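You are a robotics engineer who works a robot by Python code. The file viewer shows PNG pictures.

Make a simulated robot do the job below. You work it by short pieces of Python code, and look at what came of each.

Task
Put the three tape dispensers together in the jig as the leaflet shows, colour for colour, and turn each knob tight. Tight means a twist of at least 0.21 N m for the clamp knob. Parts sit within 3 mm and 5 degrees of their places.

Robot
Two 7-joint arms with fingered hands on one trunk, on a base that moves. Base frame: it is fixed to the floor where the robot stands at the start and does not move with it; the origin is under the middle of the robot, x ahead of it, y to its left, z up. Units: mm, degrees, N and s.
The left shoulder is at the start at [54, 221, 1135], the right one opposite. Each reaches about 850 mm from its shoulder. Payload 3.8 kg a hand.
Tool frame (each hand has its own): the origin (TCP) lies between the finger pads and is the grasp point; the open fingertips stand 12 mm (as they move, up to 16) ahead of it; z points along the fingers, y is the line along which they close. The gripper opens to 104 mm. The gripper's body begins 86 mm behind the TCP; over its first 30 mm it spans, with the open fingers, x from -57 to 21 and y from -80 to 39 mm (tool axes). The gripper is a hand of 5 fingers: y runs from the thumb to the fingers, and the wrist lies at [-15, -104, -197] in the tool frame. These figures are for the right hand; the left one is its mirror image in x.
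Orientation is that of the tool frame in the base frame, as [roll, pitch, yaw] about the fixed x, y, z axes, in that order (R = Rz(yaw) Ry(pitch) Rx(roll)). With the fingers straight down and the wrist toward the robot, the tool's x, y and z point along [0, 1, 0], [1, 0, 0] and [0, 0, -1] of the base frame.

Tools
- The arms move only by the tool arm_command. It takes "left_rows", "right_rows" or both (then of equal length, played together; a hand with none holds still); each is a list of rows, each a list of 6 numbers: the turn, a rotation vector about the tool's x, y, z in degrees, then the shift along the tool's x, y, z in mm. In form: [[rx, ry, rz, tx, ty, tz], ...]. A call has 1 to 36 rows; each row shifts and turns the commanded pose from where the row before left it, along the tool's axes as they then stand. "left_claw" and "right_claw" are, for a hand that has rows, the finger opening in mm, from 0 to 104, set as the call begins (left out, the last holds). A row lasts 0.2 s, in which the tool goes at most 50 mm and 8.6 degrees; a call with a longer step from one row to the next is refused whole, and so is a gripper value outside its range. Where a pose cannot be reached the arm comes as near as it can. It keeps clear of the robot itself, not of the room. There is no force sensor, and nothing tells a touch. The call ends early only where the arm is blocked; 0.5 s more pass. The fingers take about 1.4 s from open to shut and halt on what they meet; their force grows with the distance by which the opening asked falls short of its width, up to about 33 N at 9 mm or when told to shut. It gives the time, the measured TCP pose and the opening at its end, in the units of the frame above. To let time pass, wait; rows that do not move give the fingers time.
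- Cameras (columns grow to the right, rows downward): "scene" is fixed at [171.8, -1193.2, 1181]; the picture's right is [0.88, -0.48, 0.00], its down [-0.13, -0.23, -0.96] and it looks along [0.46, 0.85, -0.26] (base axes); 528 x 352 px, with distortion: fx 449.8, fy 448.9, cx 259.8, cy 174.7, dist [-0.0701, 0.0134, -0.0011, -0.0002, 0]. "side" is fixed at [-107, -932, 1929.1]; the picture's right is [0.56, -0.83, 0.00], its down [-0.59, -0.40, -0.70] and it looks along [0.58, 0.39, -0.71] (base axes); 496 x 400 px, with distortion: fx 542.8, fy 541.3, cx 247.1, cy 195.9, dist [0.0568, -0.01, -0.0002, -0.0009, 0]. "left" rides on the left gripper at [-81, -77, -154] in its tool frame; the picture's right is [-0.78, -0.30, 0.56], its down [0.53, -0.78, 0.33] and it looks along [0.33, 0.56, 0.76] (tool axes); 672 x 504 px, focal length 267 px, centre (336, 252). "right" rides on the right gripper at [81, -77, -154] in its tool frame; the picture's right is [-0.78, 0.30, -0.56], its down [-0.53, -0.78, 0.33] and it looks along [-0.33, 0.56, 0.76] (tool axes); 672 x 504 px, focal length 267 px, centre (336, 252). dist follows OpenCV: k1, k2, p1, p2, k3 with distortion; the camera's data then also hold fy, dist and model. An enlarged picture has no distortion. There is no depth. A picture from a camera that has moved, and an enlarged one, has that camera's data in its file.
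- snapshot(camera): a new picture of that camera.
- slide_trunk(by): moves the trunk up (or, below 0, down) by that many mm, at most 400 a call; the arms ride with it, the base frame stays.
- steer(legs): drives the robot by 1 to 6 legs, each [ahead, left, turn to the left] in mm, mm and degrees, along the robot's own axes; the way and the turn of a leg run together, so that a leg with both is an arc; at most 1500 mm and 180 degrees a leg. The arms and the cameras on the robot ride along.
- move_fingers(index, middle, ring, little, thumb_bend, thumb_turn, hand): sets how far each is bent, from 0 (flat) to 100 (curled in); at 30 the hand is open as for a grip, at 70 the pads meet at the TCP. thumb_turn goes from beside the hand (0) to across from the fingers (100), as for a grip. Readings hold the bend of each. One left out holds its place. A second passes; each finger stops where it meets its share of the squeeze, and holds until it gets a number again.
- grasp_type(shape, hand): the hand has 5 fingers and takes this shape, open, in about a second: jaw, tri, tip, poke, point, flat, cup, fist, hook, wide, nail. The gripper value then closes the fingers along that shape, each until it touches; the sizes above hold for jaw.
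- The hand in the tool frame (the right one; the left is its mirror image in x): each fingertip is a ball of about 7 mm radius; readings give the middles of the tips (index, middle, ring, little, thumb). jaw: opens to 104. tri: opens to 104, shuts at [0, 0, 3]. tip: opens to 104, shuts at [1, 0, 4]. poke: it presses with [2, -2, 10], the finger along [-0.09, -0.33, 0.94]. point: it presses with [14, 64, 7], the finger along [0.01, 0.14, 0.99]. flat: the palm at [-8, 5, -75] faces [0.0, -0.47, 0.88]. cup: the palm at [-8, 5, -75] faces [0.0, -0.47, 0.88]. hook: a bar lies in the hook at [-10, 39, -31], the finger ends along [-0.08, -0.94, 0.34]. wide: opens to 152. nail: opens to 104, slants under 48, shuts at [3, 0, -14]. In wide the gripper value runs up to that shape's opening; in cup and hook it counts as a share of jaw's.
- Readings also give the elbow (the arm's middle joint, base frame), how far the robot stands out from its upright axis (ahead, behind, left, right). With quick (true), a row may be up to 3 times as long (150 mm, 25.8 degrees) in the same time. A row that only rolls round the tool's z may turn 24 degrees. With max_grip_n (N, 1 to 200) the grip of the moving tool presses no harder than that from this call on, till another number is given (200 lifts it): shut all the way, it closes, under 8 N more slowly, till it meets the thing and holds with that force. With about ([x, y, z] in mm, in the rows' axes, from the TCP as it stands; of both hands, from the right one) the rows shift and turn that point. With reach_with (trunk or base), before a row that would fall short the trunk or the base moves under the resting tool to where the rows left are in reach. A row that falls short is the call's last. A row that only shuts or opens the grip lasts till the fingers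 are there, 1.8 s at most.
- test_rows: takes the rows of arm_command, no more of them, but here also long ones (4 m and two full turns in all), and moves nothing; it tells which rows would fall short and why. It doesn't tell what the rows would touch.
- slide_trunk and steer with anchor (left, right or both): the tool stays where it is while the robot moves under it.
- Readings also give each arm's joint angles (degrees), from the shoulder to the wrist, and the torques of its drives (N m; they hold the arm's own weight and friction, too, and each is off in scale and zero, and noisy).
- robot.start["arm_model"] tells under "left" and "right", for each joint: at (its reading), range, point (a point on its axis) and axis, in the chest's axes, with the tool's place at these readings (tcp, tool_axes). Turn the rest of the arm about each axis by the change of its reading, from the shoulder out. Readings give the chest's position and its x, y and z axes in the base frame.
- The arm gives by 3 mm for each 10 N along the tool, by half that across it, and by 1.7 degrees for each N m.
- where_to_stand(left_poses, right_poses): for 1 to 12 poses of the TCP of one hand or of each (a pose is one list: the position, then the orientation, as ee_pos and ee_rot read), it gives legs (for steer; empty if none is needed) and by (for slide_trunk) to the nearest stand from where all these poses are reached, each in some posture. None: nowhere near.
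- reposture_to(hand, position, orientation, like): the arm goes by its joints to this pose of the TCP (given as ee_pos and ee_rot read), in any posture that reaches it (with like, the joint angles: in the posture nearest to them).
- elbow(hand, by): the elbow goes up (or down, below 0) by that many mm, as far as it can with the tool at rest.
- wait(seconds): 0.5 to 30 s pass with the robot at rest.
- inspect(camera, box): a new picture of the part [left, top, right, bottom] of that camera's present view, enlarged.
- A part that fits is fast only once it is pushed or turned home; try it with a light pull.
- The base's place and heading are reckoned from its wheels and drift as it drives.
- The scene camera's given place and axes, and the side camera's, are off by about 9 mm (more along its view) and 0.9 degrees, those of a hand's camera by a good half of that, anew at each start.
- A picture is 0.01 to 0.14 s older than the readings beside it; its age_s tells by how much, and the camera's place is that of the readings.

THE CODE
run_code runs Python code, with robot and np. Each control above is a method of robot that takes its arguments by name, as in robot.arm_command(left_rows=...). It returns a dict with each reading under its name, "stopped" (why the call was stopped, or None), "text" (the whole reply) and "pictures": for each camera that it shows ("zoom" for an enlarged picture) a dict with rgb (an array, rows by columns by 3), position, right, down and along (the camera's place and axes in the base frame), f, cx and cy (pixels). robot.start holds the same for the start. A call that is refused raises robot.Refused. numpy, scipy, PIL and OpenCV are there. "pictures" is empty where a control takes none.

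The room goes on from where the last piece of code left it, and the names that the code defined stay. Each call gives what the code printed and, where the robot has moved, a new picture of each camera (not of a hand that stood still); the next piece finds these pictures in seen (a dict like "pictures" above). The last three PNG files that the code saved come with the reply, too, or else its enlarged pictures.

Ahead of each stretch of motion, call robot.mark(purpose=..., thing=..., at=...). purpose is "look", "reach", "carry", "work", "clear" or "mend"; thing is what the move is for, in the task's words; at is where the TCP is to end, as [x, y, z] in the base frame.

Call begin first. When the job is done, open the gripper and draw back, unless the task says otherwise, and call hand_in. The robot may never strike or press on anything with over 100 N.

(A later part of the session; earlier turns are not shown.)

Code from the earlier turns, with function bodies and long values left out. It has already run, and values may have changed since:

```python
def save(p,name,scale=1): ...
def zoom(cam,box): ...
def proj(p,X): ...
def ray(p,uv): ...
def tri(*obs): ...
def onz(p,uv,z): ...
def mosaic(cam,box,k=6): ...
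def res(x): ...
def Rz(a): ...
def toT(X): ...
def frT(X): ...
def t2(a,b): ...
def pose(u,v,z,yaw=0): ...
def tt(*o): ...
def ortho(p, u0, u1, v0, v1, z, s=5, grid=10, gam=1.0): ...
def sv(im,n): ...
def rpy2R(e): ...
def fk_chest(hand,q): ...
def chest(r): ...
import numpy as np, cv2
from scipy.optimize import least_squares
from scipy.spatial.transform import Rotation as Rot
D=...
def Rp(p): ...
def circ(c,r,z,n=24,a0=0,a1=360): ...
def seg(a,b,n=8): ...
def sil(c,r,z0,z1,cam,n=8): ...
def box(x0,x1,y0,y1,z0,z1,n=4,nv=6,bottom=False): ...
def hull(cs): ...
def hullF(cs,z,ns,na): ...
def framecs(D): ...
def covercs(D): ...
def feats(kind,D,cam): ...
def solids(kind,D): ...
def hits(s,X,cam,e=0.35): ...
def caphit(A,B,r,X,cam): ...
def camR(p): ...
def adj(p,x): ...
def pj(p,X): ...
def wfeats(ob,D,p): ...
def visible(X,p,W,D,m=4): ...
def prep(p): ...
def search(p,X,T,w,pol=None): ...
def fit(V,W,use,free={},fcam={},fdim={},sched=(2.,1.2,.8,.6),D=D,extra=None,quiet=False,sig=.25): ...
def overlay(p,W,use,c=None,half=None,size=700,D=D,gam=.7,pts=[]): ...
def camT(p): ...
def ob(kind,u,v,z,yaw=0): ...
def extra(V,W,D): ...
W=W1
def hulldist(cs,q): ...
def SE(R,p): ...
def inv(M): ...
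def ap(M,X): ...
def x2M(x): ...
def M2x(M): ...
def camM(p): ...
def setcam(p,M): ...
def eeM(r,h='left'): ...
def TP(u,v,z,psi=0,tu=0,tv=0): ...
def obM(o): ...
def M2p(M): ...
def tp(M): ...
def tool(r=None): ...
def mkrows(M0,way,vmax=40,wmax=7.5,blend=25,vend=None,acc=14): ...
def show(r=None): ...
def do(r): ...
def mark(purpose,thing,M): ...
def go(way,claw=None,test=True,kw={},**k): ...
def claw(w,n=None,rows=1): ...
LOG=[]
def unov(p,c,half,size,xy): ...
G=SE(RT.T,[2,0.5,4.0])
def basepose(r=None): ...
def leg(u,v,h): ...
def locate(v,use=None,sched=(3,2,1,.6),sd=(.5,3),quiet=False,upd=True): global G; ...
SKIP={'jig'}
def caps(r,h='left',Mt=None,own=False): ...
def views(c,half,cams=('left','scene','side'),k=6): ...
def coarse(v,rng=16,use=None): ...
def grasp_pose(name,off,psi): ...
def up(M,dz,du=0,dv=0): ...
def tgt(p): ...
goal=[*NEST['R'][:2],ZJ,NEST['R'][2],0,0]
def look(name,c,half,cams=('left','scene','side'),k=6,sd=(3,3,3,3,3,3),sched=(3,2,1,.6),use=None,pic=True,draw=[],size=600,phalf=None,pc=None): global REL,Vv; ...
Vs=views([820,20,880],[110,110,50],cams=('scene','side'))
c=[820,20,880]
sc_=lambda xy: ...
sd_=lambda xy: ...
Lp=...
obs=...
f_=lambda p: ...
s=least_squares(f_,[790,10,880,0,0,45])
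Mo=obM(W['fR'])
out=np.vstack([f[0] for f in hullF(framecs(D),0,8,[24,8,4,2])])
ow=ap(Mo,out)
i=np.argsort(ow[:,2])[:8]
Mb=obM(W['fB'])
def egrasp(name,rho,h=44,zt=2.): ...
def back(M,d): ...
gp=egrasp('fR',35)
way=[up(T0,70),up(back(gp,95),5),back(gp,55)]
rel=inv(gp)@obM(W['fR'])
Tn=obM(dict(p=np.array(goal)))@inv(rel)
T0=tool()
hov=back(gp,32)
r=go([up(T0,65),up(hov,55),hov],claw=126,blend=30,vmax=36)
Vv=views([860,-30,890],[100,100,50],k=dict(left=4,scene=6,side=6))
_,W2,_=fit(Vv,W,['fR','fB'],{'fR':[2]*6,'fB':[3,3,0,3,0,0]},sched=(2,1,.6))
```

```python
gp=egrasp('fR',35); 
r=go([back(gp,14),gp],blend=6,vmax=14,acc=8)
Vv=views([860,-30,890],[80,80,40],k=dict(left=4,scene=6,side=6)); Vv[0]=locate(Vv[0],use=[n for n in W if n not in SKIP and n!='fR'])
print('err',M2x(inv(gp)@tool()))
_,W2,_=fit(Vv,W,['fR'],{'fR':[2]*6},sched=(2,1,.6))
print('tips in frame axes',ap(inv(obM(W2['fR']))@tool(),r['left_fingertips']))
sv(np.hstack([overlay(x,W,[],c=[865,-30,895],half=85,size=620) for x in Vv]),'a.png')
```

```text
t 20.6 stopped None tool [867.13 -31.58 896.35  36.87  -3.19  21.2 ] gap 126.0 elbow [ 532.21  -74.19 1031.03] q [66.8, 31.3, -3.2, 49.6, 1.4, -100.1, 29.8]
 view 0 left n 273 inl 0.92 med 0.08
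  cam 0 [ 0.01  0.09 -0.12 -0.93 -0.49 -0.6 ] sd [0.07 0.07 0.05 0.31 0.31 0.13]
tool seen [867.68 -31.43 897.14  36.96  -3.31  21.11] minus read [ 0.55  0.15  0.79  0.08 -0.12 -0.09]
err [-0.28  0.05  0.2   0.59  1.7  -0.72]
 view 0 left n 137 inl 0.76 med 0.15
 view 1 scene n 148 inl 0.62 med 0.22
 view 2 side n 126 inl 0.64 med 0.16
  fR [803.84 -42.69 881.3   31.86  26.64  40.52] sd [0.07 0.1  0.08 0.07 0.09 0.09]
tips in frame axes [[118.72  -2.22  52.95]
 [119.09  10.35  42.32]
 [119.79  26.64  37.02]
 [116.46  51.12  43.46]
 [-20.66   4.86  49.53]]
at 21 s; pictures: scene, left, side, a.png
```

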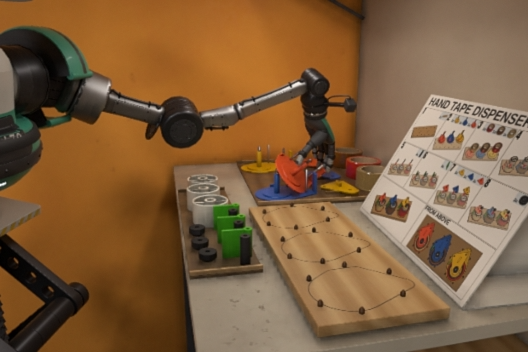

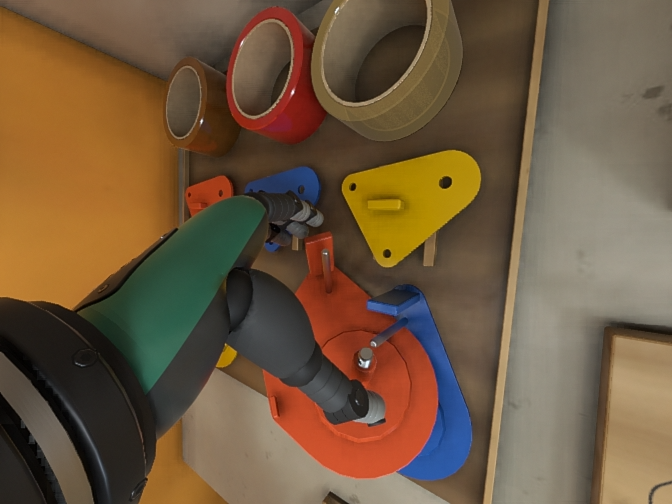

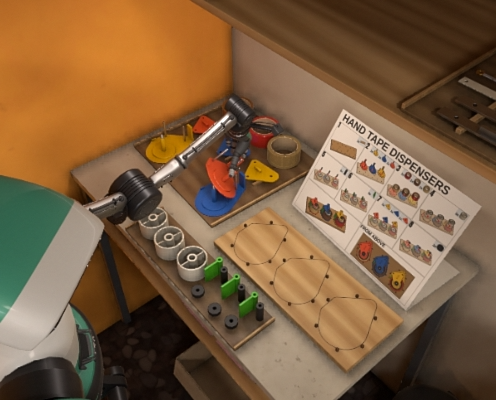

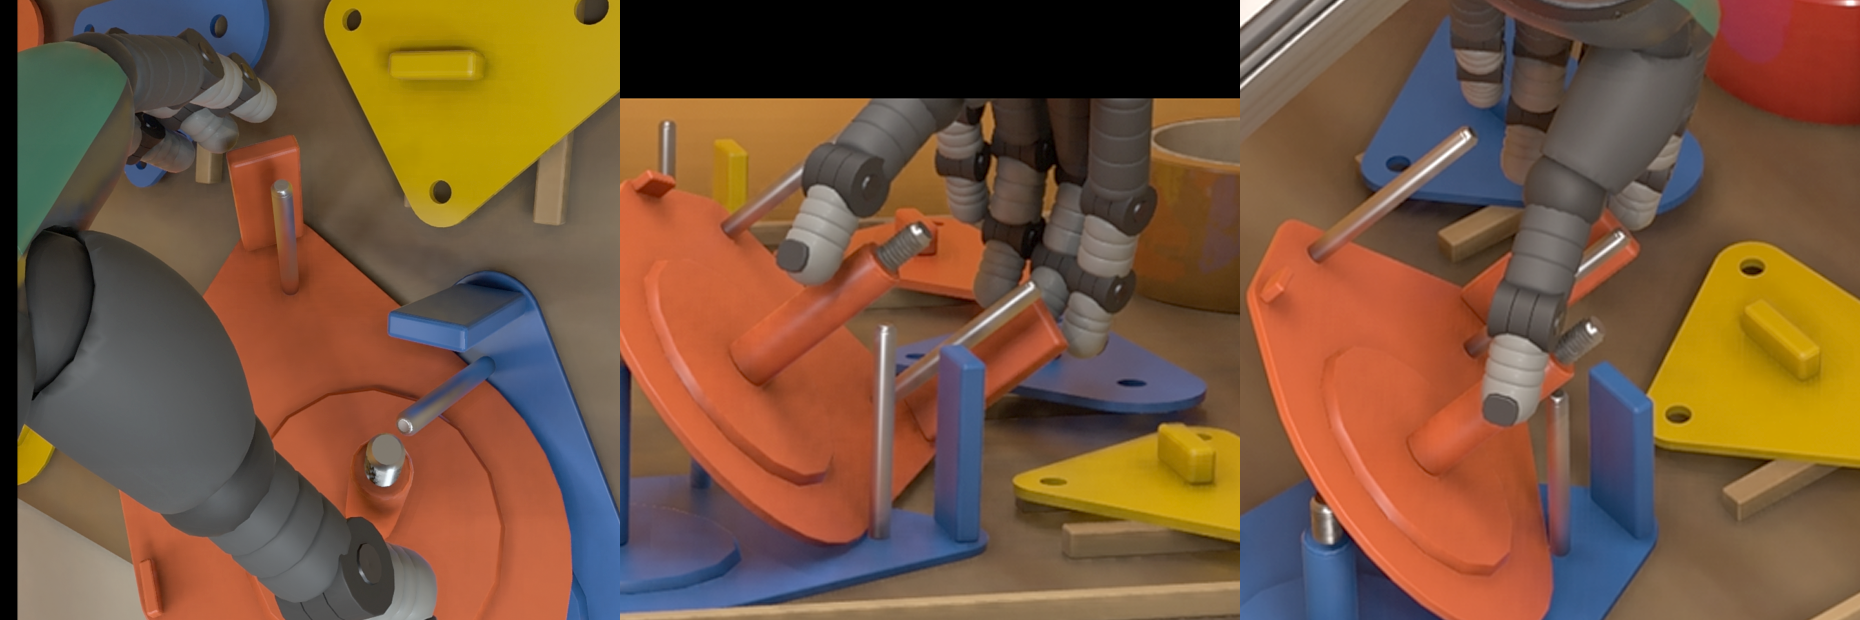

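```python
W['fR']=W2['fR']; Mo=obM(W['fR'])
dM=Mo@SE(np.eye(3),[-3,-1.2,1.5])@SE(np.eye(3),[108,0,0])@SE(Rz(1.2),[0,0,0])@SE(np.eye(3),[-108,0,0])@inv(Mo)
gp=dM@tool()
r=go([gp]); r=claw(101,n=16); print(r['left_fingertips'],r['left_bend'])
REL=inv(tool())@Mo
look('fR',[860,-30,890],[80,80,40],k=dict(left=4,scene=6,side=6),phalf=85)
print('err',M2x(inv(gp)@tool())); print('tips in frame axes',ap(inv(REL),r['left_fingertips']))
```

```text
t 21.2 stopped None tool [866.51 -35.31 897.24  38.17  -3.27  20.9 ] gap 126.0 elbow [ 534.42  -76.62 1031.31] q [66.6, 30.9, -3.4, 50.1, 0.8, -100.7, 31.3]
t 22.5 stopped None tool [867.85 -34.92 897.34  37.97  -3.2   20.91] gap 104.0 elbow [ 537.01  -77.64 1032.21] q [66.9, 30.9, -3.5, 50.0, 0.7, -100.7, 31.2]
[[-6.0, 57.5, 3.0], [11.5, 57.1, 3.7], [26.6, 53.5, 0.6], [42.6, 53.0, -18.0], [0.2, -62.1, 0.8]] [29.0, 31.0, 35.0, 35.0, 35.0, 97.0]
 view 0 left n 263 inl 0.90 med 0.08
  cam 0 [-0.1  -0.03 -0.08  1.16  1.11 -0.24] sd [0.07 0.07 0.05 0.32 0.32 0.14]
tool seen [866.48 -36.11 897.    38.1   -3.22  20.95] minus read [-1.37 -1.19 -0.34  0.13 -0.02  0.03]
 view 0 left n 118 inl 0.76 med 0.16
 view 1 scene n 150 inl 0.57 med 0.22
 view 2 side n 126 inl 0.66 med 0.19
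  fR [800.86 -47.41 882.73  33.31  25.05  43.  ] sd [0.07 0.11 0.09 0.08 0.1  0.09]
moved in hand [ 0.13  2.56  0.3  -3.8  -0.7   1.53]
err [ 0.5  -0.03 -0.17 -0.18 -0.66  0.63]
tips in frame axes [[105.53  -7.58  51.65]
 [105.66   6.32  41.  ]
 [102.4   20.47  34.69]
 [101.75  44.26  40.66]
 [-13.85  -0.67  44.69]]
at 23 s; pictures: scene, left, side, a.png
```

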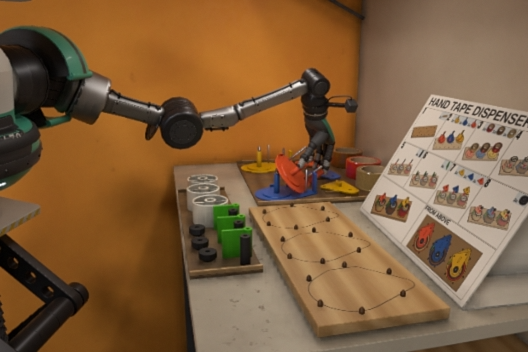

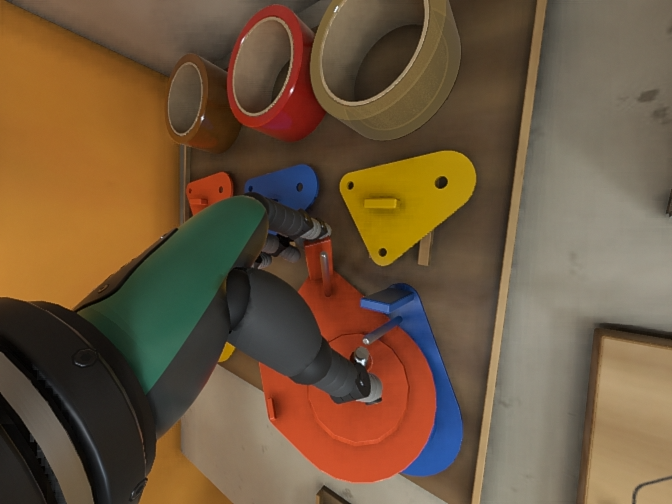

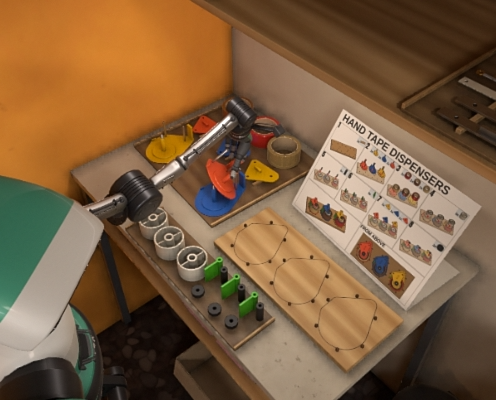

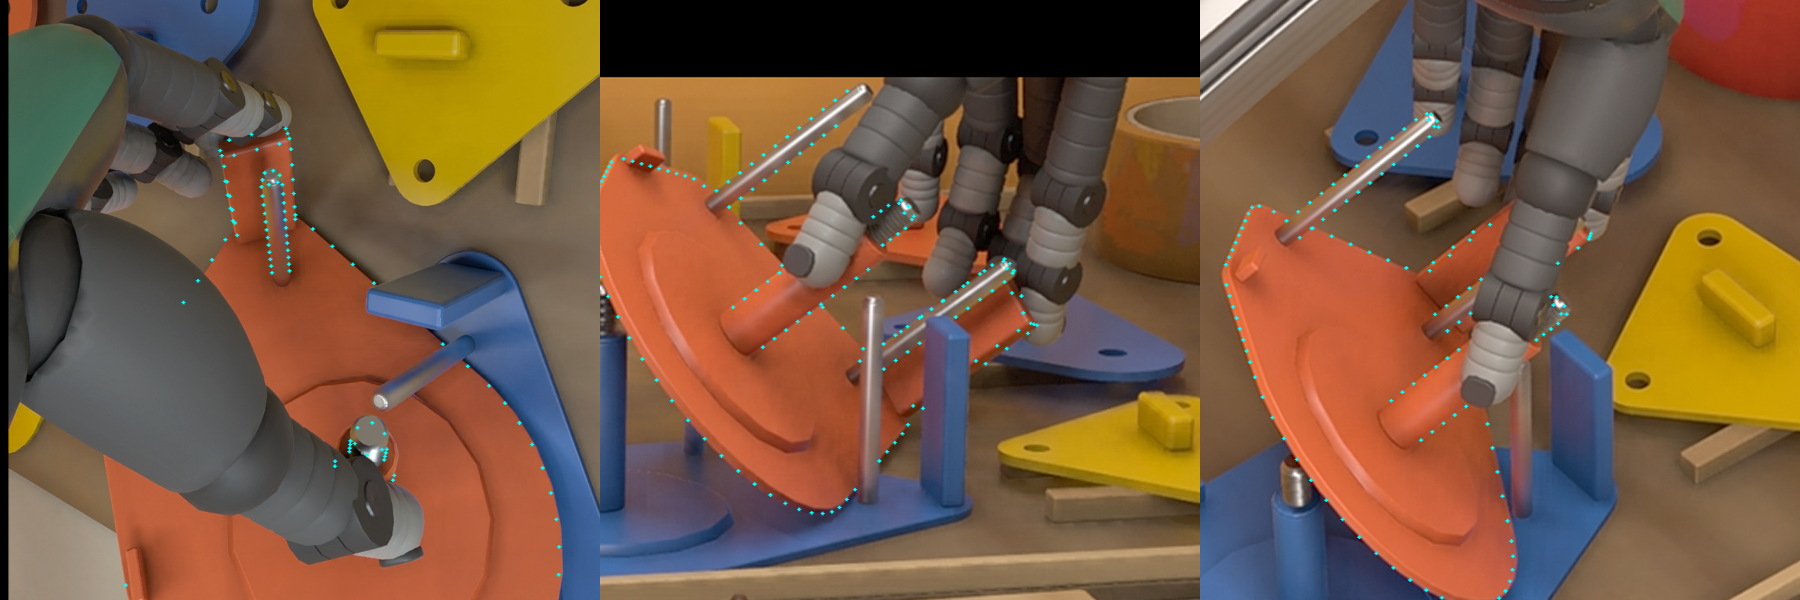

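```python
T0=tool()
r=go([up(T0,25,-1,1)],vmax=8,acc=5); print(r['left_fingertips'],r['left_bend'])
look('fR',[860,-30,910],[80,80,45],k=dict(left=4,scene=6,side=6),phalf=90)
print('tips in frame axes',ap(inv(REL),r['left_fingertips']))
```

```text
t 23.9 stopped None tool [865.33 -36.45 920.8   38.31  -3.35  21.02] gap 103.2 elbow [ 539.27  -78.9  1040.49] q [69.3, 31.2, -3.9, 50.1, 0.3, -102.9, 30.3]
[[-6.0, 55.1, 3.5], [11.5, 57.1, 3.7], [27.2, 58.3, 0.7], [43.1, 56.2, -19.0], [-0.1, -57.9, 1.6]] [32.0, 31.0, 32.0, 31.0, 33.0, 98.0]
 view 0 left n 296 inl 0.87 med 0.09
  cam 0 [ 0.19 -0.15  0.16  0.05 -1.26  1.27] sd [0.08 0.07 0.06 0.32 0.41 0.14]
tool seen [867.07 -35.13 919.89  38.09  -3.13  20.98] minus read [ 1.74  1.33 -0.91 -0.22  0.22 -0.04]
 view 0 left n 112 inl 0.12 med 0.12
 view 1 scene n 147 inl 0.16 med 0.41
 view 2 side n 124 inl 0.23 med 0.21
  fR [801.48 -47.11 904.8   33.67  24.73  43.5 ] sd [0.14 0.2  0.19 0.18 0.18 0.2 ]
moved in hand [-0.05  0.56  0.11 -0.14 -1.08 -0.22]
tips in frame axes [[102.76  -7.03  52.37]
 [105.4    7.16  42.26]
 [107.04  21.72  35.76]
 [104.74  46.07  42.62]
 [ -9.94  -0.34  44.52]]
at 24 s; pictures: scene, left, side, a.png
```

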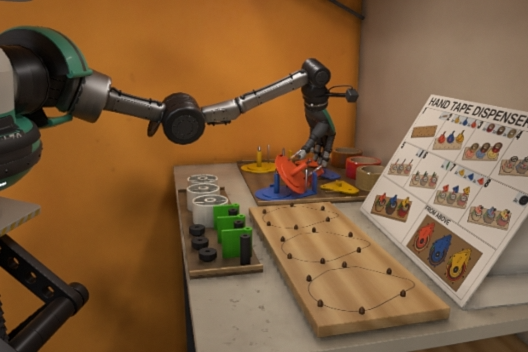

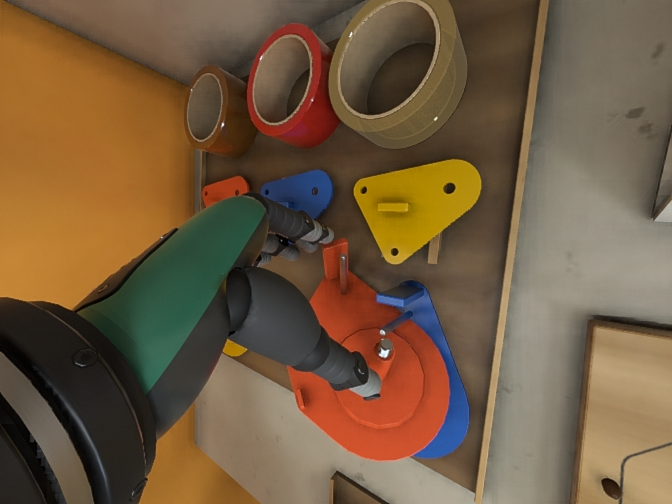

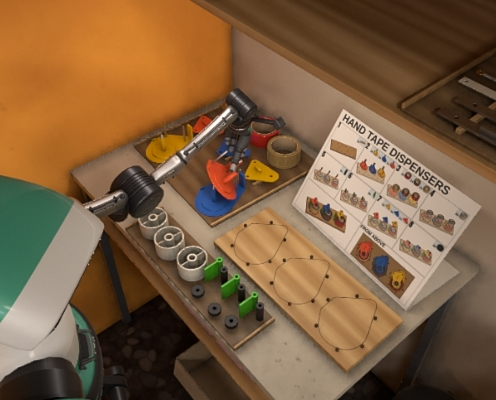

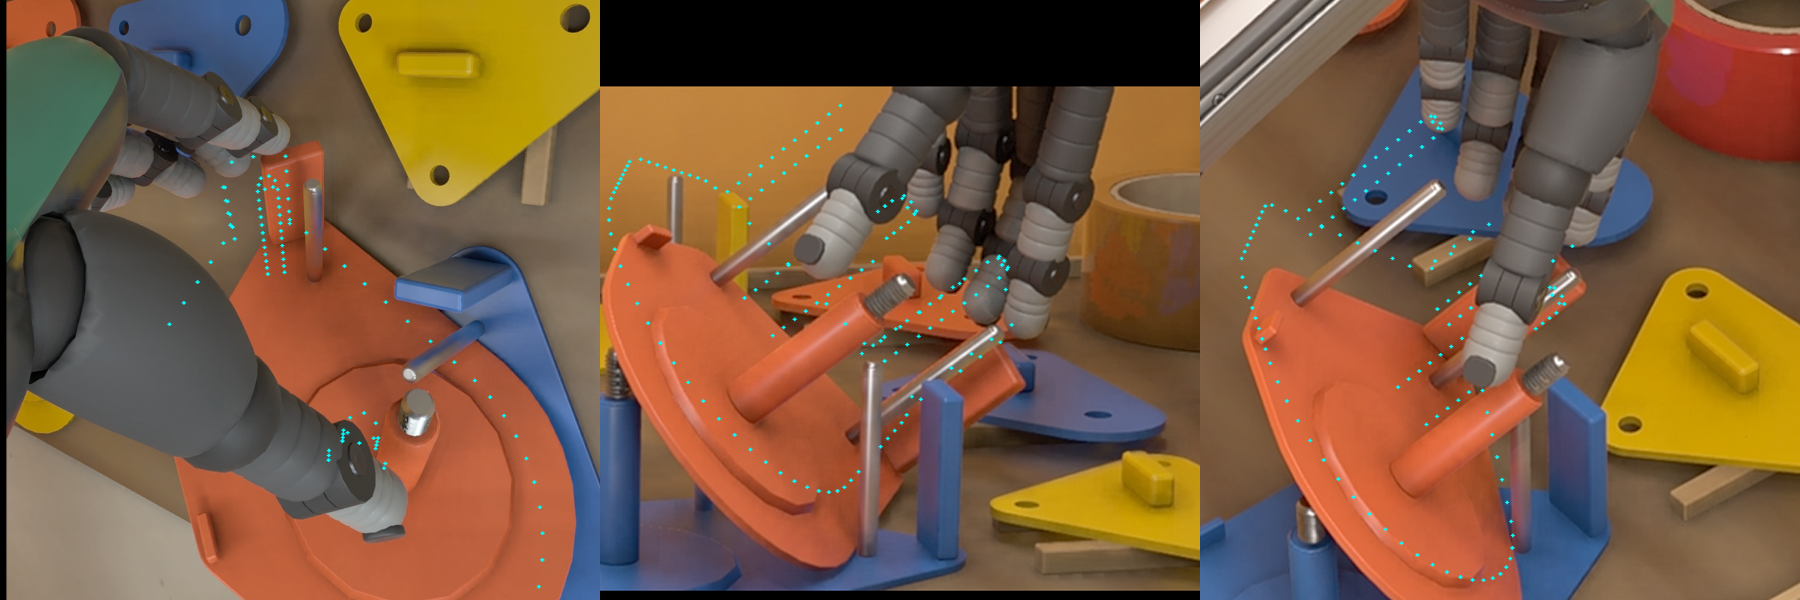

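```python
def jac(r):
    cp,cR=chest(r); q=np.array(r['left_joint angles']); p0,R0,_=fk_chest('left',q); J=np.zeros((6,7))
    for i in range(7):
        q2=q.copy(); q2[i]+=.01; p,R,_=fk_chest('left',q2)
        J[:3,i]=G[:3,:3]@cR@(p-p0)/np.radians(.01)/1000; J[3:,i]=G[:3,:3]@cR@Rot.from_matrix(R@R0.T).as_rotvec()/np.radians(.01)
    return J
for l in LOG: print(round(l['time_s'],1),l['left_finger_gap'],np.array(l['left_joint torques']),'per N',jac(l)[2])
W['fR']['p']=np.array([803.85,-42.6,881.23,31.82,26.61,40.5])
_,W2,_=fit(Vv,W,['fR','fB'],{'fR':[3]*6,'fB':[3,3,0,3,0,0]},sched=(4,3,2,1,.6)); W.update(fR=W2['fR'],fB=W2['fB'])
sv(np.hstack([overlay(x,W,['fR','fB'],c=[850,-30,895],half=90,size=620) for x in Vv]),'a.png')
```

```text
3.0 103.7 [11.62 -5.75  2.38  4.72 -0.32  0.59 -0.1 ] per N [ 0.44 -0.2   0.06  0.3  -0.04  0.1   0.01]
3.9 102.2 [11.74 -5.8   2.27  4.22 -0.37  0.59 -0.11] per N [ 0.44 -0.2   0.06  0.3  -0.04  0.1   0.01]
8.3 39.1 [ 9.16  8.06 -0.19  5.7   0.33  0.62 -0.08] per N [ 0.4   0.32 -0.03  0.33  0.06  0.08  0.01]
9.6 39.1 [ 8.83  8.14 -0.33  6.04  0.33  0.64 -0.08] per N [ 0.4   0.33 -0.03  0.36  0.06  0.08  0.01]
11.3 4.3 [ 9.05  8.2   0.    5.85  0.44  0.68 -0.14] per N [ 0.4   0.33 -0.03  0.36  0.06  0.08  0.01]
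15.2 0.0 [10.59  0.97  2.41  4.61 -0.34  0.69 -0.04] per N [ 0.49  0.04  0.08  0.33 -0.03  0.1   0.01]
16.1 146.0 [11.56  1.88  2.52  5.31 -0.35  0.74 -0.12] per N [ 0.49  0.04  0.08  0.33 -0.03  0.1   0.01]
19.5 126.0 [16.76  3.    1.8   6.01 -0.42  0.24 -0.06] per N [ 0.54  0.12  0.03  0.32 -0.04  0.02 -0.  ]
20.6 126.0 [15.86  4.47  2.57  5.99 -0.39  0.13 -0.05] per N [ 0.53  0.16  0.05  0.32 -0.04  0.02 -0.  ]
21.2 126.0 [15.71  4.15  2.34  5.76 -0.46  0.18 -0.1 ] per N [ 0.53  0.16  0.05  0.32 -0.04  0.02 -0.  ]
22.5 104.0 [13.87  4.32  2.13  4.39 -0.33 -0.11 -0.14] per N [ 0.53  0.16  0.05  0.32 -0.04  0.02 -0.  ]
23.9 103.2 [15.28  4.    2.33  6.04 -0.37  0.15 -0.09] per N [ 0.53  0.15  0.05  0.31 -0.04  0.02 -0.  ]
 view 0 left n 226 inl 0.44 med 0.11
 view 1 scene n 242 inl 0.68 med 0.17
 view 2 side n 256 inl 0.50 med 0.19
  fR [801.84 -44.   880.62  32.41  26.31  42.43] sd [0.11 0.19 0.12 0.11 0.14 0.12]
  fB [765.64 -59.15 838.08  -1.68   0.     0.  ] sd [0.05 0.11 0.09]
at 24 s; pictures: a.png
```

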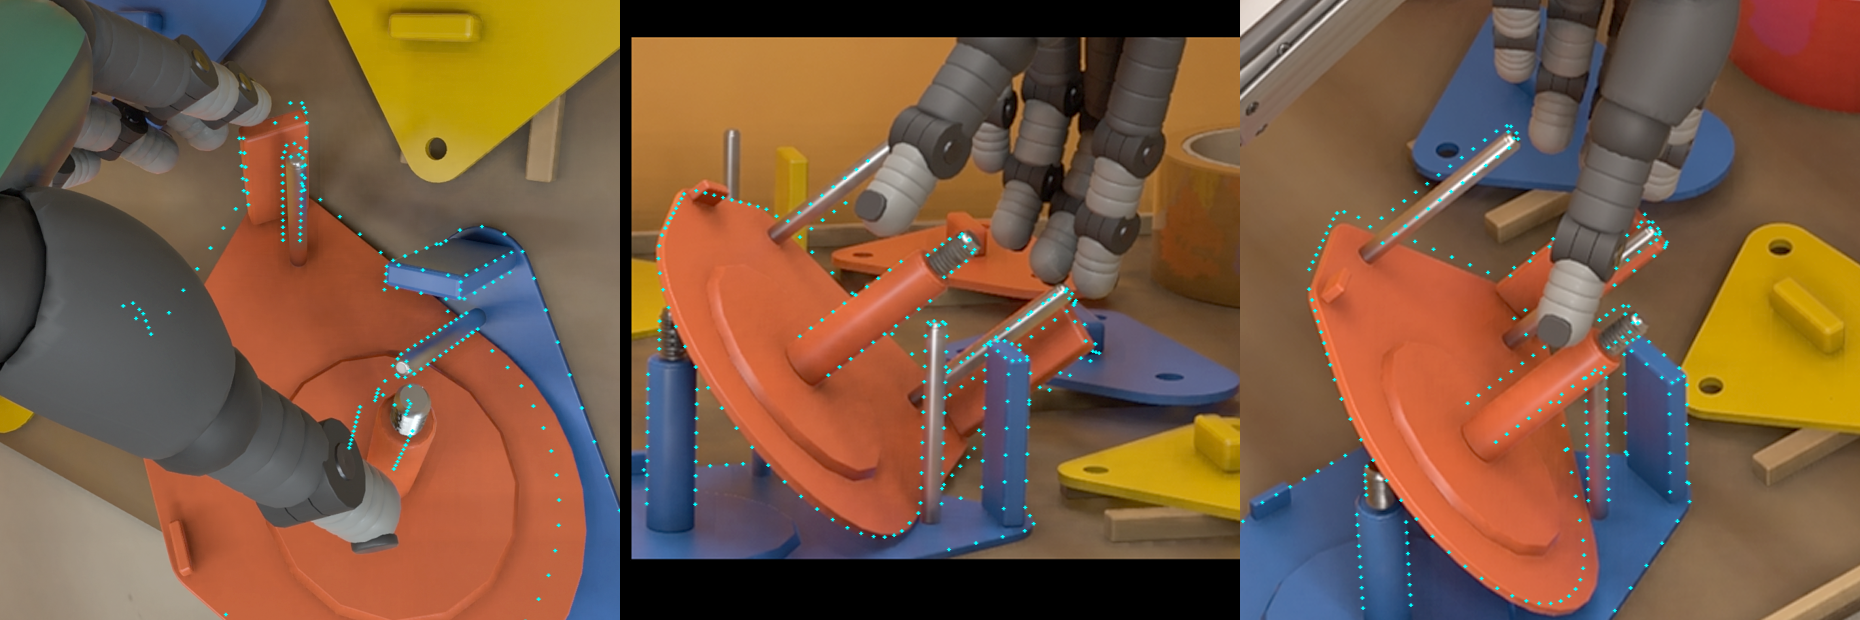

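```python
W['fR']['p']=np.array([800.86,-47.41,882.73,33.31,25.05,43.])
_,W2,_=fit(Vv,W,['fR','fB'],{'fR':[3]*6,'fB':[3,3,0,3,0,0]},sched=(4,3,3,2,2,1,.6)); W.update(fR=W2['fR'],fB=W2['fB'])
sv(np.hstack([overlay(x,W,['fR','fB'],c=[850,-30,895],half=90,size=620) for x in Vv]),'a.png')
Mo=obM(W['fR']); print(Mo)
def pgrasp(name,az,rho,h=42,zt=4.,y0=0):
    c,s=np.cos(np.radians(rho)),np.sin(np.radians(rho))
    R=Rz(az)@np.array([[0,c,-s],[1,0,0],[0,-s,-c]]).T
    return obM(W[name])@SE(R,[0,0,h])@SE(np.eye(3),[0,-y0,-zt])
def chain(Ms): 
    Ms=[tool()]+Ms; return robot.test_rows(left_rows=[list(M2x(inv(a)@b)) for a,b in zip(Ms[:-1],Ms[1:])])['text'].split('\n')[0]
for az,rho in((15,25),(15,0),(45,55),(45,65),(0,20)):
    g=pgrasp('fR',az,rho); rel=inv(g)@Mo; Tn=obM(dict(p=np.array(goal)))@inv(rel)
    print(az,rho,tp(g),tp(Tn),'pin b in tool',ap(rel,[D['bx'],D['by'],D['pin_h']]),'pin a',ap(rel,[D['ax'],0,D['pin_h']]),chain([back(g,50),g,up(g,80),up(Tn,80),Tn]))
```

```text
view 0 left n 225 inl 0.74 med 0.11
 view 1 scene n 244 inl 0.64 med 0.17
 view 2 side n 248 inl 0.74 med 0.12
  fR [799.83 -50.23 881.58  34.68  25.06  42.39] sd [0.07 0.1  0.09 0.07 0.1  0.09]
  fB [765.64 -59.16 838.08  -1.67   0.     0.  ] sd [0.05 0.11 0.09]
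[[  0.7   -0.3    0.65 799.83]
 [  0.64   0.66  -0.39 -50.23]
 [ -0.32   0.69   0.65 881.58]
 [  0.     0.     0.     1.  ]]
15 25 [828.79 -67.03 912.63  51.47   8.85  23.25] [ 740.74 -261.8   898.79   15.15  -24.13   -6.53] pin b in tool [ 30.23  52.83 -31.49] pin a [-26.05  73.53  -5.24] every row is in reach
15 0 [829.82 -67.97 911.61  49.68  25.06  42.39] [ 741.18 -263.43  899.16   15.15   -0.     -0.  ] pin b in tool [ 42.4   52.83 -15.38] pin a [-19.7   73.53 -15.38] left hand would fall short: row 1, 2 (row 1: the arm is stretched; short by 25.0 mm and 16.0 degrees; another posture of the arm reaches the last pose; with reach_with the robot looks for a place from which the rows are in reach)
45 55 [826.41 -67.27 912.82  71.95  12.22 -11.76] [ 738.86 -261.12  897.45   45.15  -38.79  -38.99] pin b in tool [ -9.97  66.95 -15.56] pin a [-46.75  53.83  36.98] every row is in reach
45 65 [825.77 -67.03 912.68  70.6    8.88 -21.31] [ 738.61 -260.87  896.85   45.15  -45.84  -46.08] pin b in tool [-13.21  66.95 -13.53] pin a [-40.32  53.83  44.6 ] every row is in reach
0 20 [829.26 -66.97 912.39  38.29   8.21  30.85] [ 741.18 -262.06  898.92    0.15  -20.     -0.05] pin b in tool [ 44.7   40.06 -32.9 ] pin a [ -6.63  76.13 -14.22] every row is in reach
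at 24 s; pictures: scene, side, a.png
```

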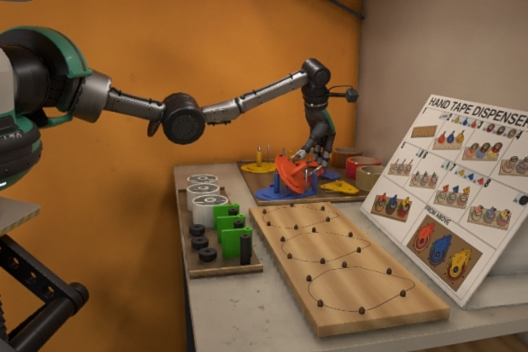

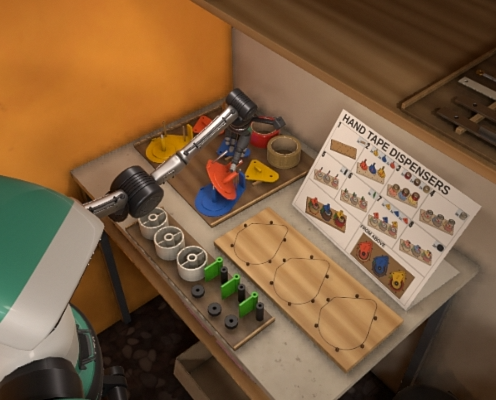

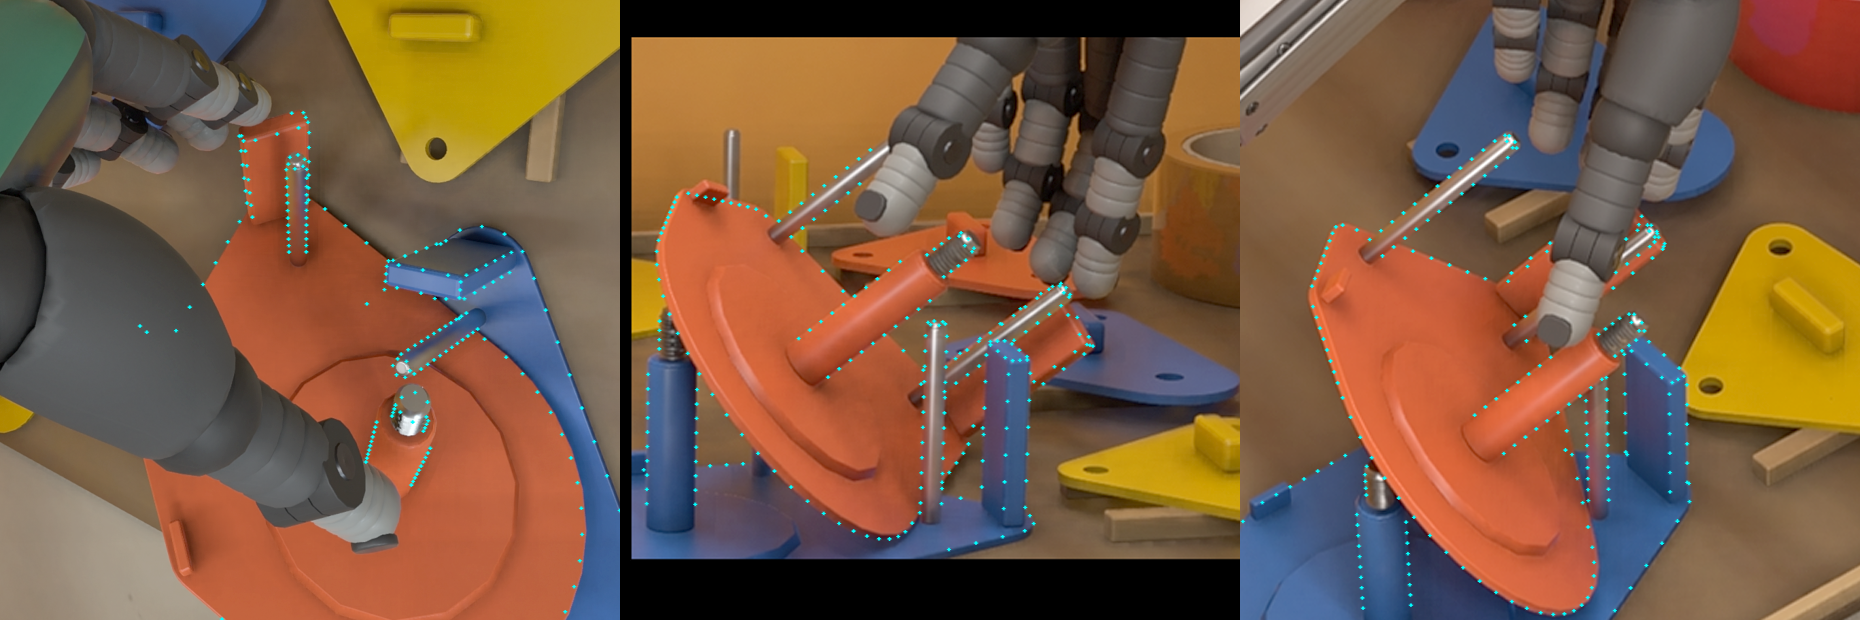

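```python
Mb=obM(W['fB'])
def segd(X,A,B):
    t=np.clip((X-A)@(B-A)/((B-A)@(B-A)),0,1); return np.linalg.norm(X-A-t*(B-A))
pa0,pa1=ap(Mb,[D['ax'],0,0]),ap(Mb,[D['ax'],0,D['pin_h']-2])
for az,rho,h in((45,60,42),(45,60,44),(55,60,44),(65,60,44),(55,60,41)):
    g=pgrasp('fR',az,rho,h); rel=inv(g)@Mo; Tn=obM(dict(p=np.array(goal)))@inv(rel)
    cl=[min(segd(ap(g,[x,y,4]),pa0,pa1) for y in np.arange(12,24))-10 for x in(-7.8,7.8)]
    print(az,rho,h,tp(g),'clear',np.round(cl,1),'pin b',ap(rel,[D['bx'],D['by'],D['pin_h']]),'wrist at nest',ap(Tn,[15,-104,-197]),chain([back(g,50),g,up(g,80),up(Tn,80),Tn]))
```

```text
45 60 42 [826.08 -67.15 912.76  71.28  10.59 -16.55] clear [ 7.1 14.1] pin b [-11.64  66.95 -14.61] wrist at nest [ 539.11 -209.1   982.67] every row is in reach
45 60 44 [827.39 -67.92 914.07  71.28  10.59 -16.55] clear [ 8.  13.6] pin b [ -9.9   66.95 -13.61] wrist at nest [ 539.11 -209.1   984.67] every row is in reach
55 60 44 [827.25 -68.48 913.87  77.29  19.02 -18.81] clear [ 9.9 15.3] pin b [-15.8   67.72  -3.41] wrist at nest [ 532.75 -245.01  984.67] every row is in reach
65 60 44 [827.2  -69.02 913.61  83.48  27.7  -20.09] clear [11.8 16.9] pin b [-21.66  66.44   6.76] wrist at nest [ 532.72 -281.49  984.67] every row is in reach
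55 60 41 [825.3  -67.32 911.92  77.29  19.02 -18.81] clear [ 8.8 16. ] pin b [-18.39  67.72  -4.91] wrist at nest [ 532.75 -245.01  981.67] every row is in reach
at 24 s; pictures: scene, side
```

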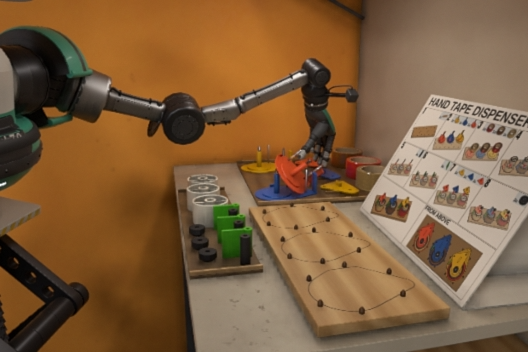

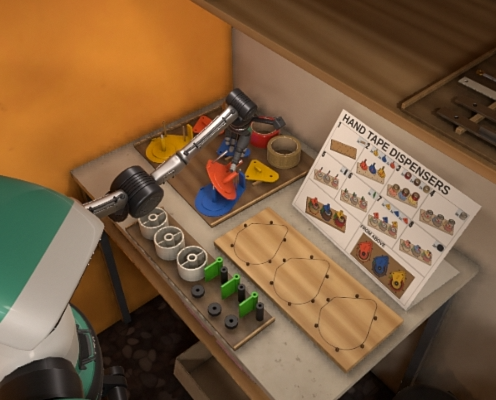

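```python
gp=pgrasp('fR',45,60,42); mark('mend','red frame',gp)
hov=back(gp,28); top=back(gp,75)
T0=tool(); r=go([up(T0,40,3,0),top],blend=20,vmax=30)
r=do(robot.grasp_type(shape='tri',hand='left'))
r=go([hov],claw=32,vmax=8,acc=6); print(r['left_fingertips'],r['left_bend'])
Vv=views([850,-40,895],[90,90,45],k=dict(left=4,scene=6,side=6)); Vv[0]=locate(Vv[0],use=[n for n in W if n not in SKIP and n!='fR'])
_,W2,_=fit(Vv,W,['fR'],{'fR':[2]*6},sched=(2,1,.6)); W.update(fR=W2['fR'])
sv(np.hstack([overlay(x,W,['fR'],c=[835,-55,915],half=80,size=620) for x in Vv]),'a.png'); print(M2x(inv(hov)@tool()))
```

```text
t 26.6 stopped None tool [803.74 -81.08 983.28  71.3   10.67 -17.19] gap 97.7 elbow [476.82 -77.43 935.01] q [43.4, 25.9, -5.4, 101.4, -29.5, -115.2, 71.1]
t 27.5 stopped None tool [803.48 -81.25 983.38  71.29  10.83 -17.04] gap 99.5 elbow [476.82 -77.43 935.01] q [43.5, 25.9, -5.5, 101.3, -29.5, -115.2, 71.0]
t 29.4 stopped None tool [819.05 -71.38 938.13  71.31  10.93 -16.53] gap 31.4 elbow [ 458.24 -102.15  918.12] q [39.5, 19.6, 0.2, 97.0, -35.2, -106.4, 70.4]
[[-9.2, 21.2, 2.9], [9.1, 22.3, 2.6], [24.5, -6.5, -56.0], [36.8, -8.0, -62.5], [0.0, -20.8, 2.3]] [59.0, 59.0, 95.0, 96.0, 58.0, 100.0]
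 view 0 left n 632 inl 0.86 med 0.07
  cam 0 [-0.25  0.02  0.08 -0.97  0.47 -0.96] sd [0.03 0.03 0.03 0.2  0.2  0.13]
tool seen [817.45 -72.42 938.44  71.37  10.74 -16.36] minus read [-1.6  -1.04  0.32  0.06 -0.19  0.17]
 view 0 left n 128 inl 0.84 med 0.09
 view 1 scene n 139 inl 0.81 med 0.14
 view 2 side n 21 inl 0.81 med 0.14
  fR [800.76 -49.62 882.73  32.5   25.86  41.77] sd [0.08 0.13 0.12 0.07 0.09 0.09]
[-0.08  0.23 -0.05  0.73 -0.56  0.42]
at 29 s; pictures: scene, left, side, a.png
```

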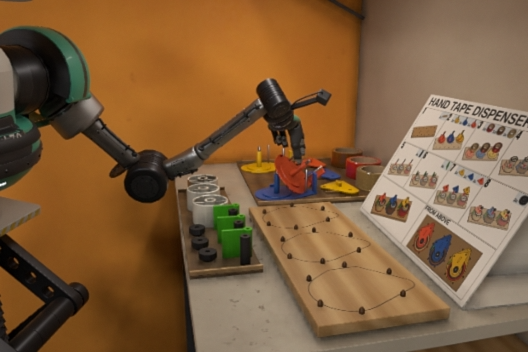

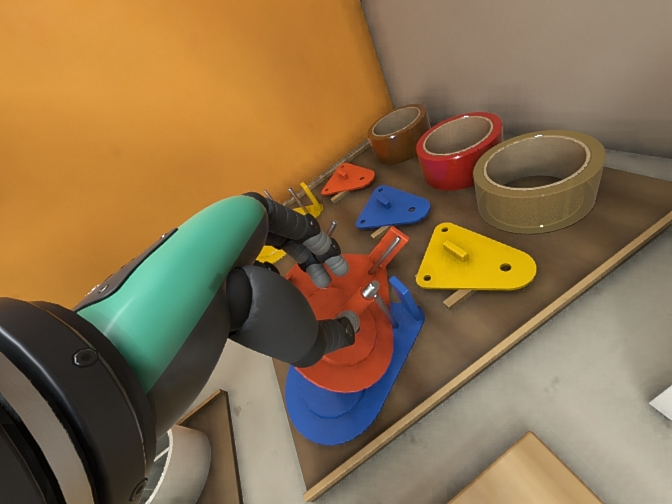

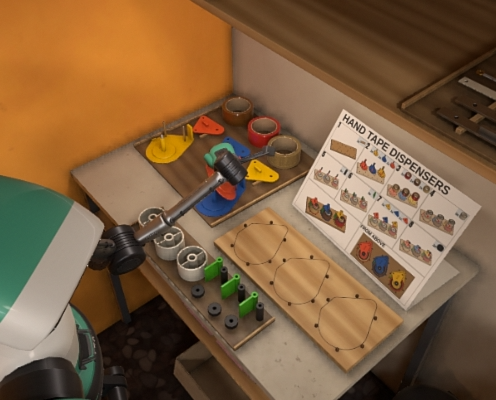

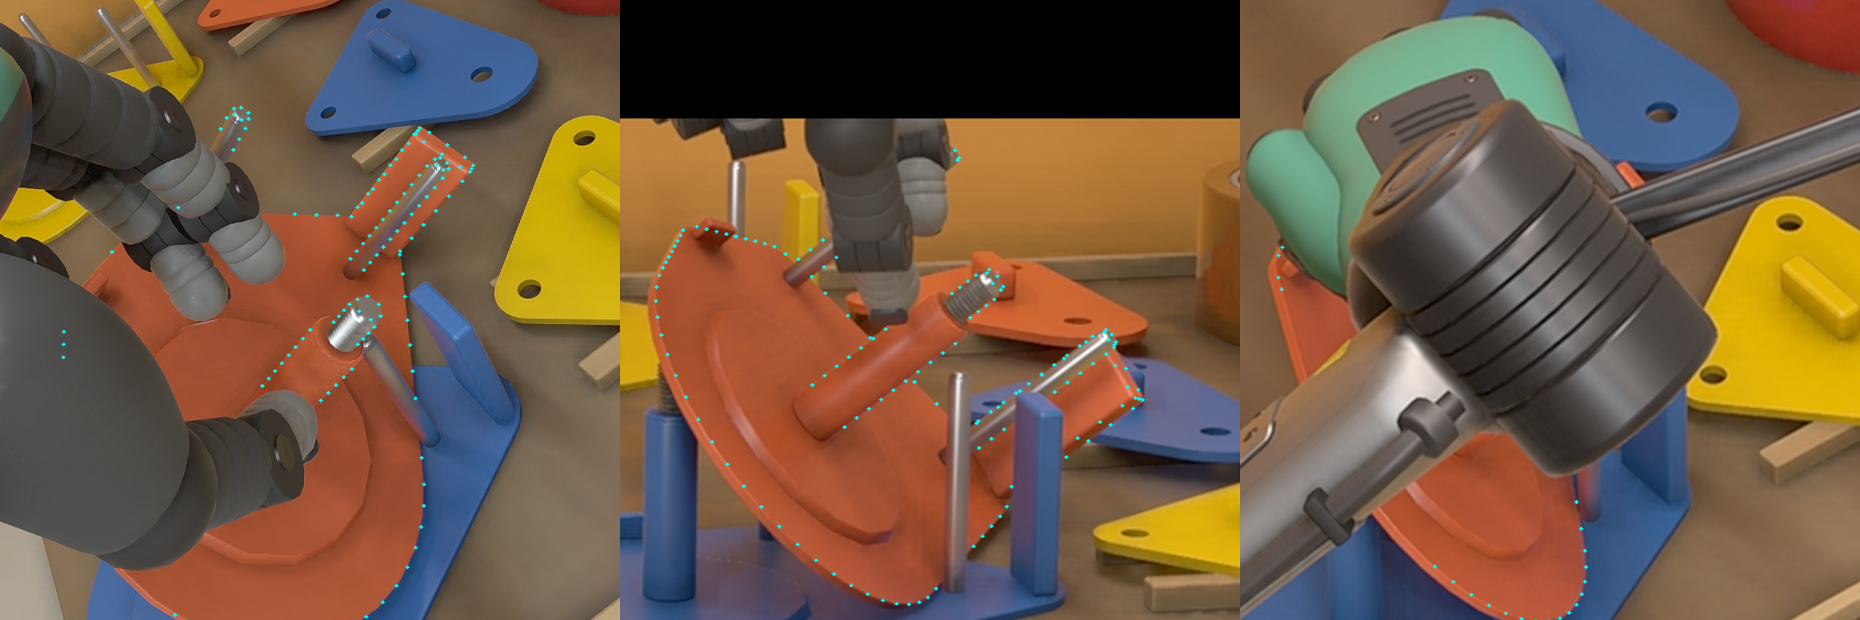

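```python
gp=pgrasp('fR',45,62,42,zt=3.)
r=go([back(gp,14),gp],blend=6,vmax=12,acc=7)
Vv=views([850,-40,895],[90,90,45],k=dict(left=4,scene=6,side=6),cams=('left','scene')); Vv[0]=locate(Vv[0],use=[n for n in W if n not in SKIP and n!='fR'])
_,W2,_=fit(Vv,W,['fR'],{'fR':[2]*6},sched=(2,1,.6)); W.update(fR=W2['fR'])
REL=inv(tool())@obM(W['fR']); tips=ap(inv(REL),r['left_fingertips'])@Rz(45); print('tips (closing, across, up)',tips[[0,1,4]]); print(M2x(inv(gp)@tool()))
sv(np.hstack([overlay(x,W,['fR'],c=[835,-55,915],half=70,size=700) for x in Vv]),'a.png')
```

```text
t 30.7 stopped None tool [826.99 -65.94 914.82  69.11   8.03 -18.34] gap 32.0 elbow [445.77 -98.14 908.38] q [36.3, 19.5, 2.8, 96.7, -32.2, -100.4, 71.9]
 view 0 left n 671 inl 0.85 med 0.07
  cam 0 [ 0.07 -0.11 -0.08  0.12 -0.65 -0.33] sd [0.03 0.03 0.03 0.17 0.19 0.13]
tool seen [827.36 -65.66 915.64  69.19   8.16 -18.37] minus read [ 0.38  0.28  0.82  0.08  0.14 -0.03]
 view 0 left n 120 inl 0.85 med 0.11
 view 1 scene n 116 inl 0.89 med 0.14
  fR [800.76 -49.61 882.76  32.46  25.9   41.71] sd [0.08 0.14 0.14 0.08 0.11 0.09]
tips (closing, across, up) [[ 24.55  -3.96  50.89]
 [ 25.13   4.27  34.32]
 [-21.95   1.56  43.44]]
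[ 0.46 -0.08  0.01 -0.71  1.85 -2.12]
at 31 s; pictures: scene, left, side, a.png
```

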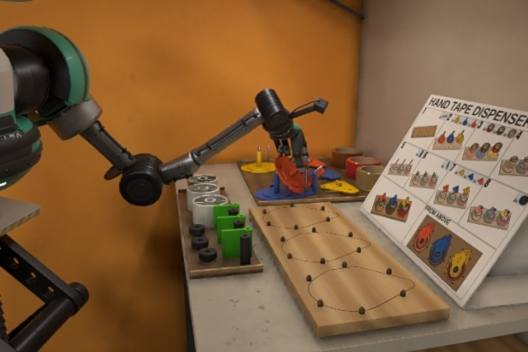

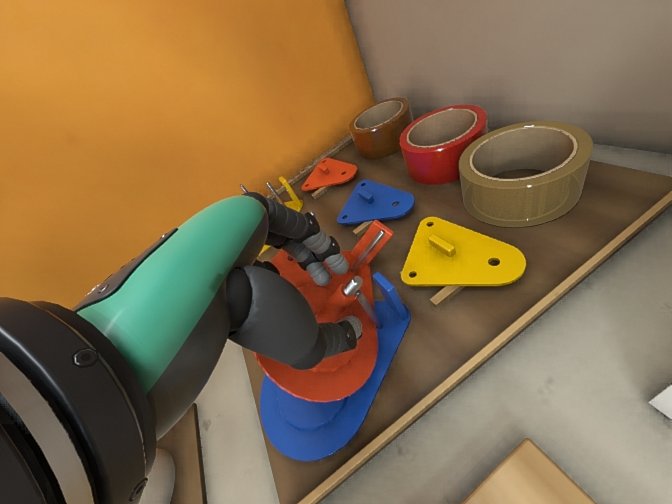

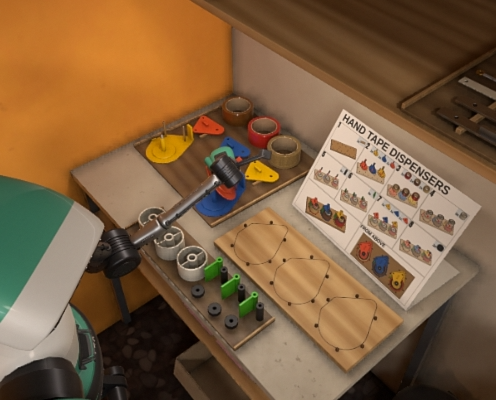

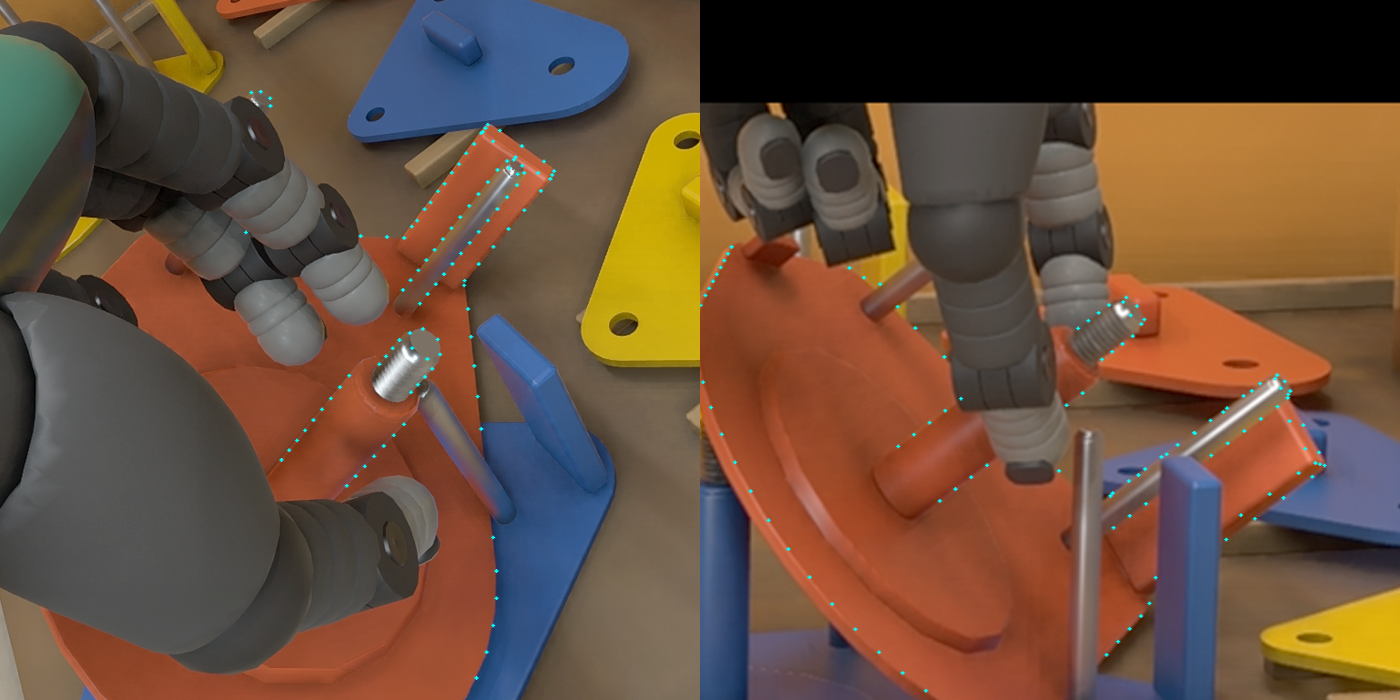

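```python
r=claw(5,n=22); print(r['left_fingertips'],r['left_bend'],r['left_joint torques'])
look('fR',[850,-40,895],[90,90,45],k=dict(left=4,scene=6,side=6),cams=('left','scene'),pc=[835,-55,915],phalf=70,size=700)
print('tips (closing, across, up)',(ap(inv(REL),r['left_fingertips'])@Rz(45))[[0,1,4]])
```

```text
t 32.0 stopped None tool [827.53 -64.78 915.84  69.18   8.2  -18.28] gap 9.3 elbow [446.2  -98.44 908.86] q [36.2, 19.5, 2.8, 96.7, -32.2, -100.4, 71.9]
[[-9.1, 10.6, 4.6], [8.9, 10.9, 2.2], [25.4, -6.8, -60.5], [36.0, -7.8, -64.9], [-0.1, -10.8, 1.8]] [68.0, 68.0, 98.0, 99.0, 66.0, 100.0] [12.61, 4.9, 2.51, 5.61, -0.71, 0.52, -0.09]
 view 0 left n 658 inl 0.86 med 0.07
  cam 0 [ 0.02  0.03 -0.03  0.39  1.18 -0.14] sd [0.03 0.03 0.03 0.17 0.18 0.12]
tool seen [827.21 -65.63 915.04  69.17   8.19 -18.32] minus read [-0.32 -0.85 -0.81 -0.   -0.   -0.04]
 view 0 left n 112 inl 0.72 med 0.15
 view 1 scene n 116 inl 0.71 med 0.19
  fR [800.6  -47.41 882.32  31.06  25.89  40.87] sd [0.09 0.14 0.14 0.09 0.12 0.11]
moved in hand [-0.53 -0.67 -1.23  1.3   1.55 -0.75]
tips (closing, across, up) [[ 10.63  -4.99  51.51]
 [ 10.68   5.79  36.9 ]
 [-10.91   1.48  45.11]]
at 32 s; pictures: scene, left, side, a.png
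```

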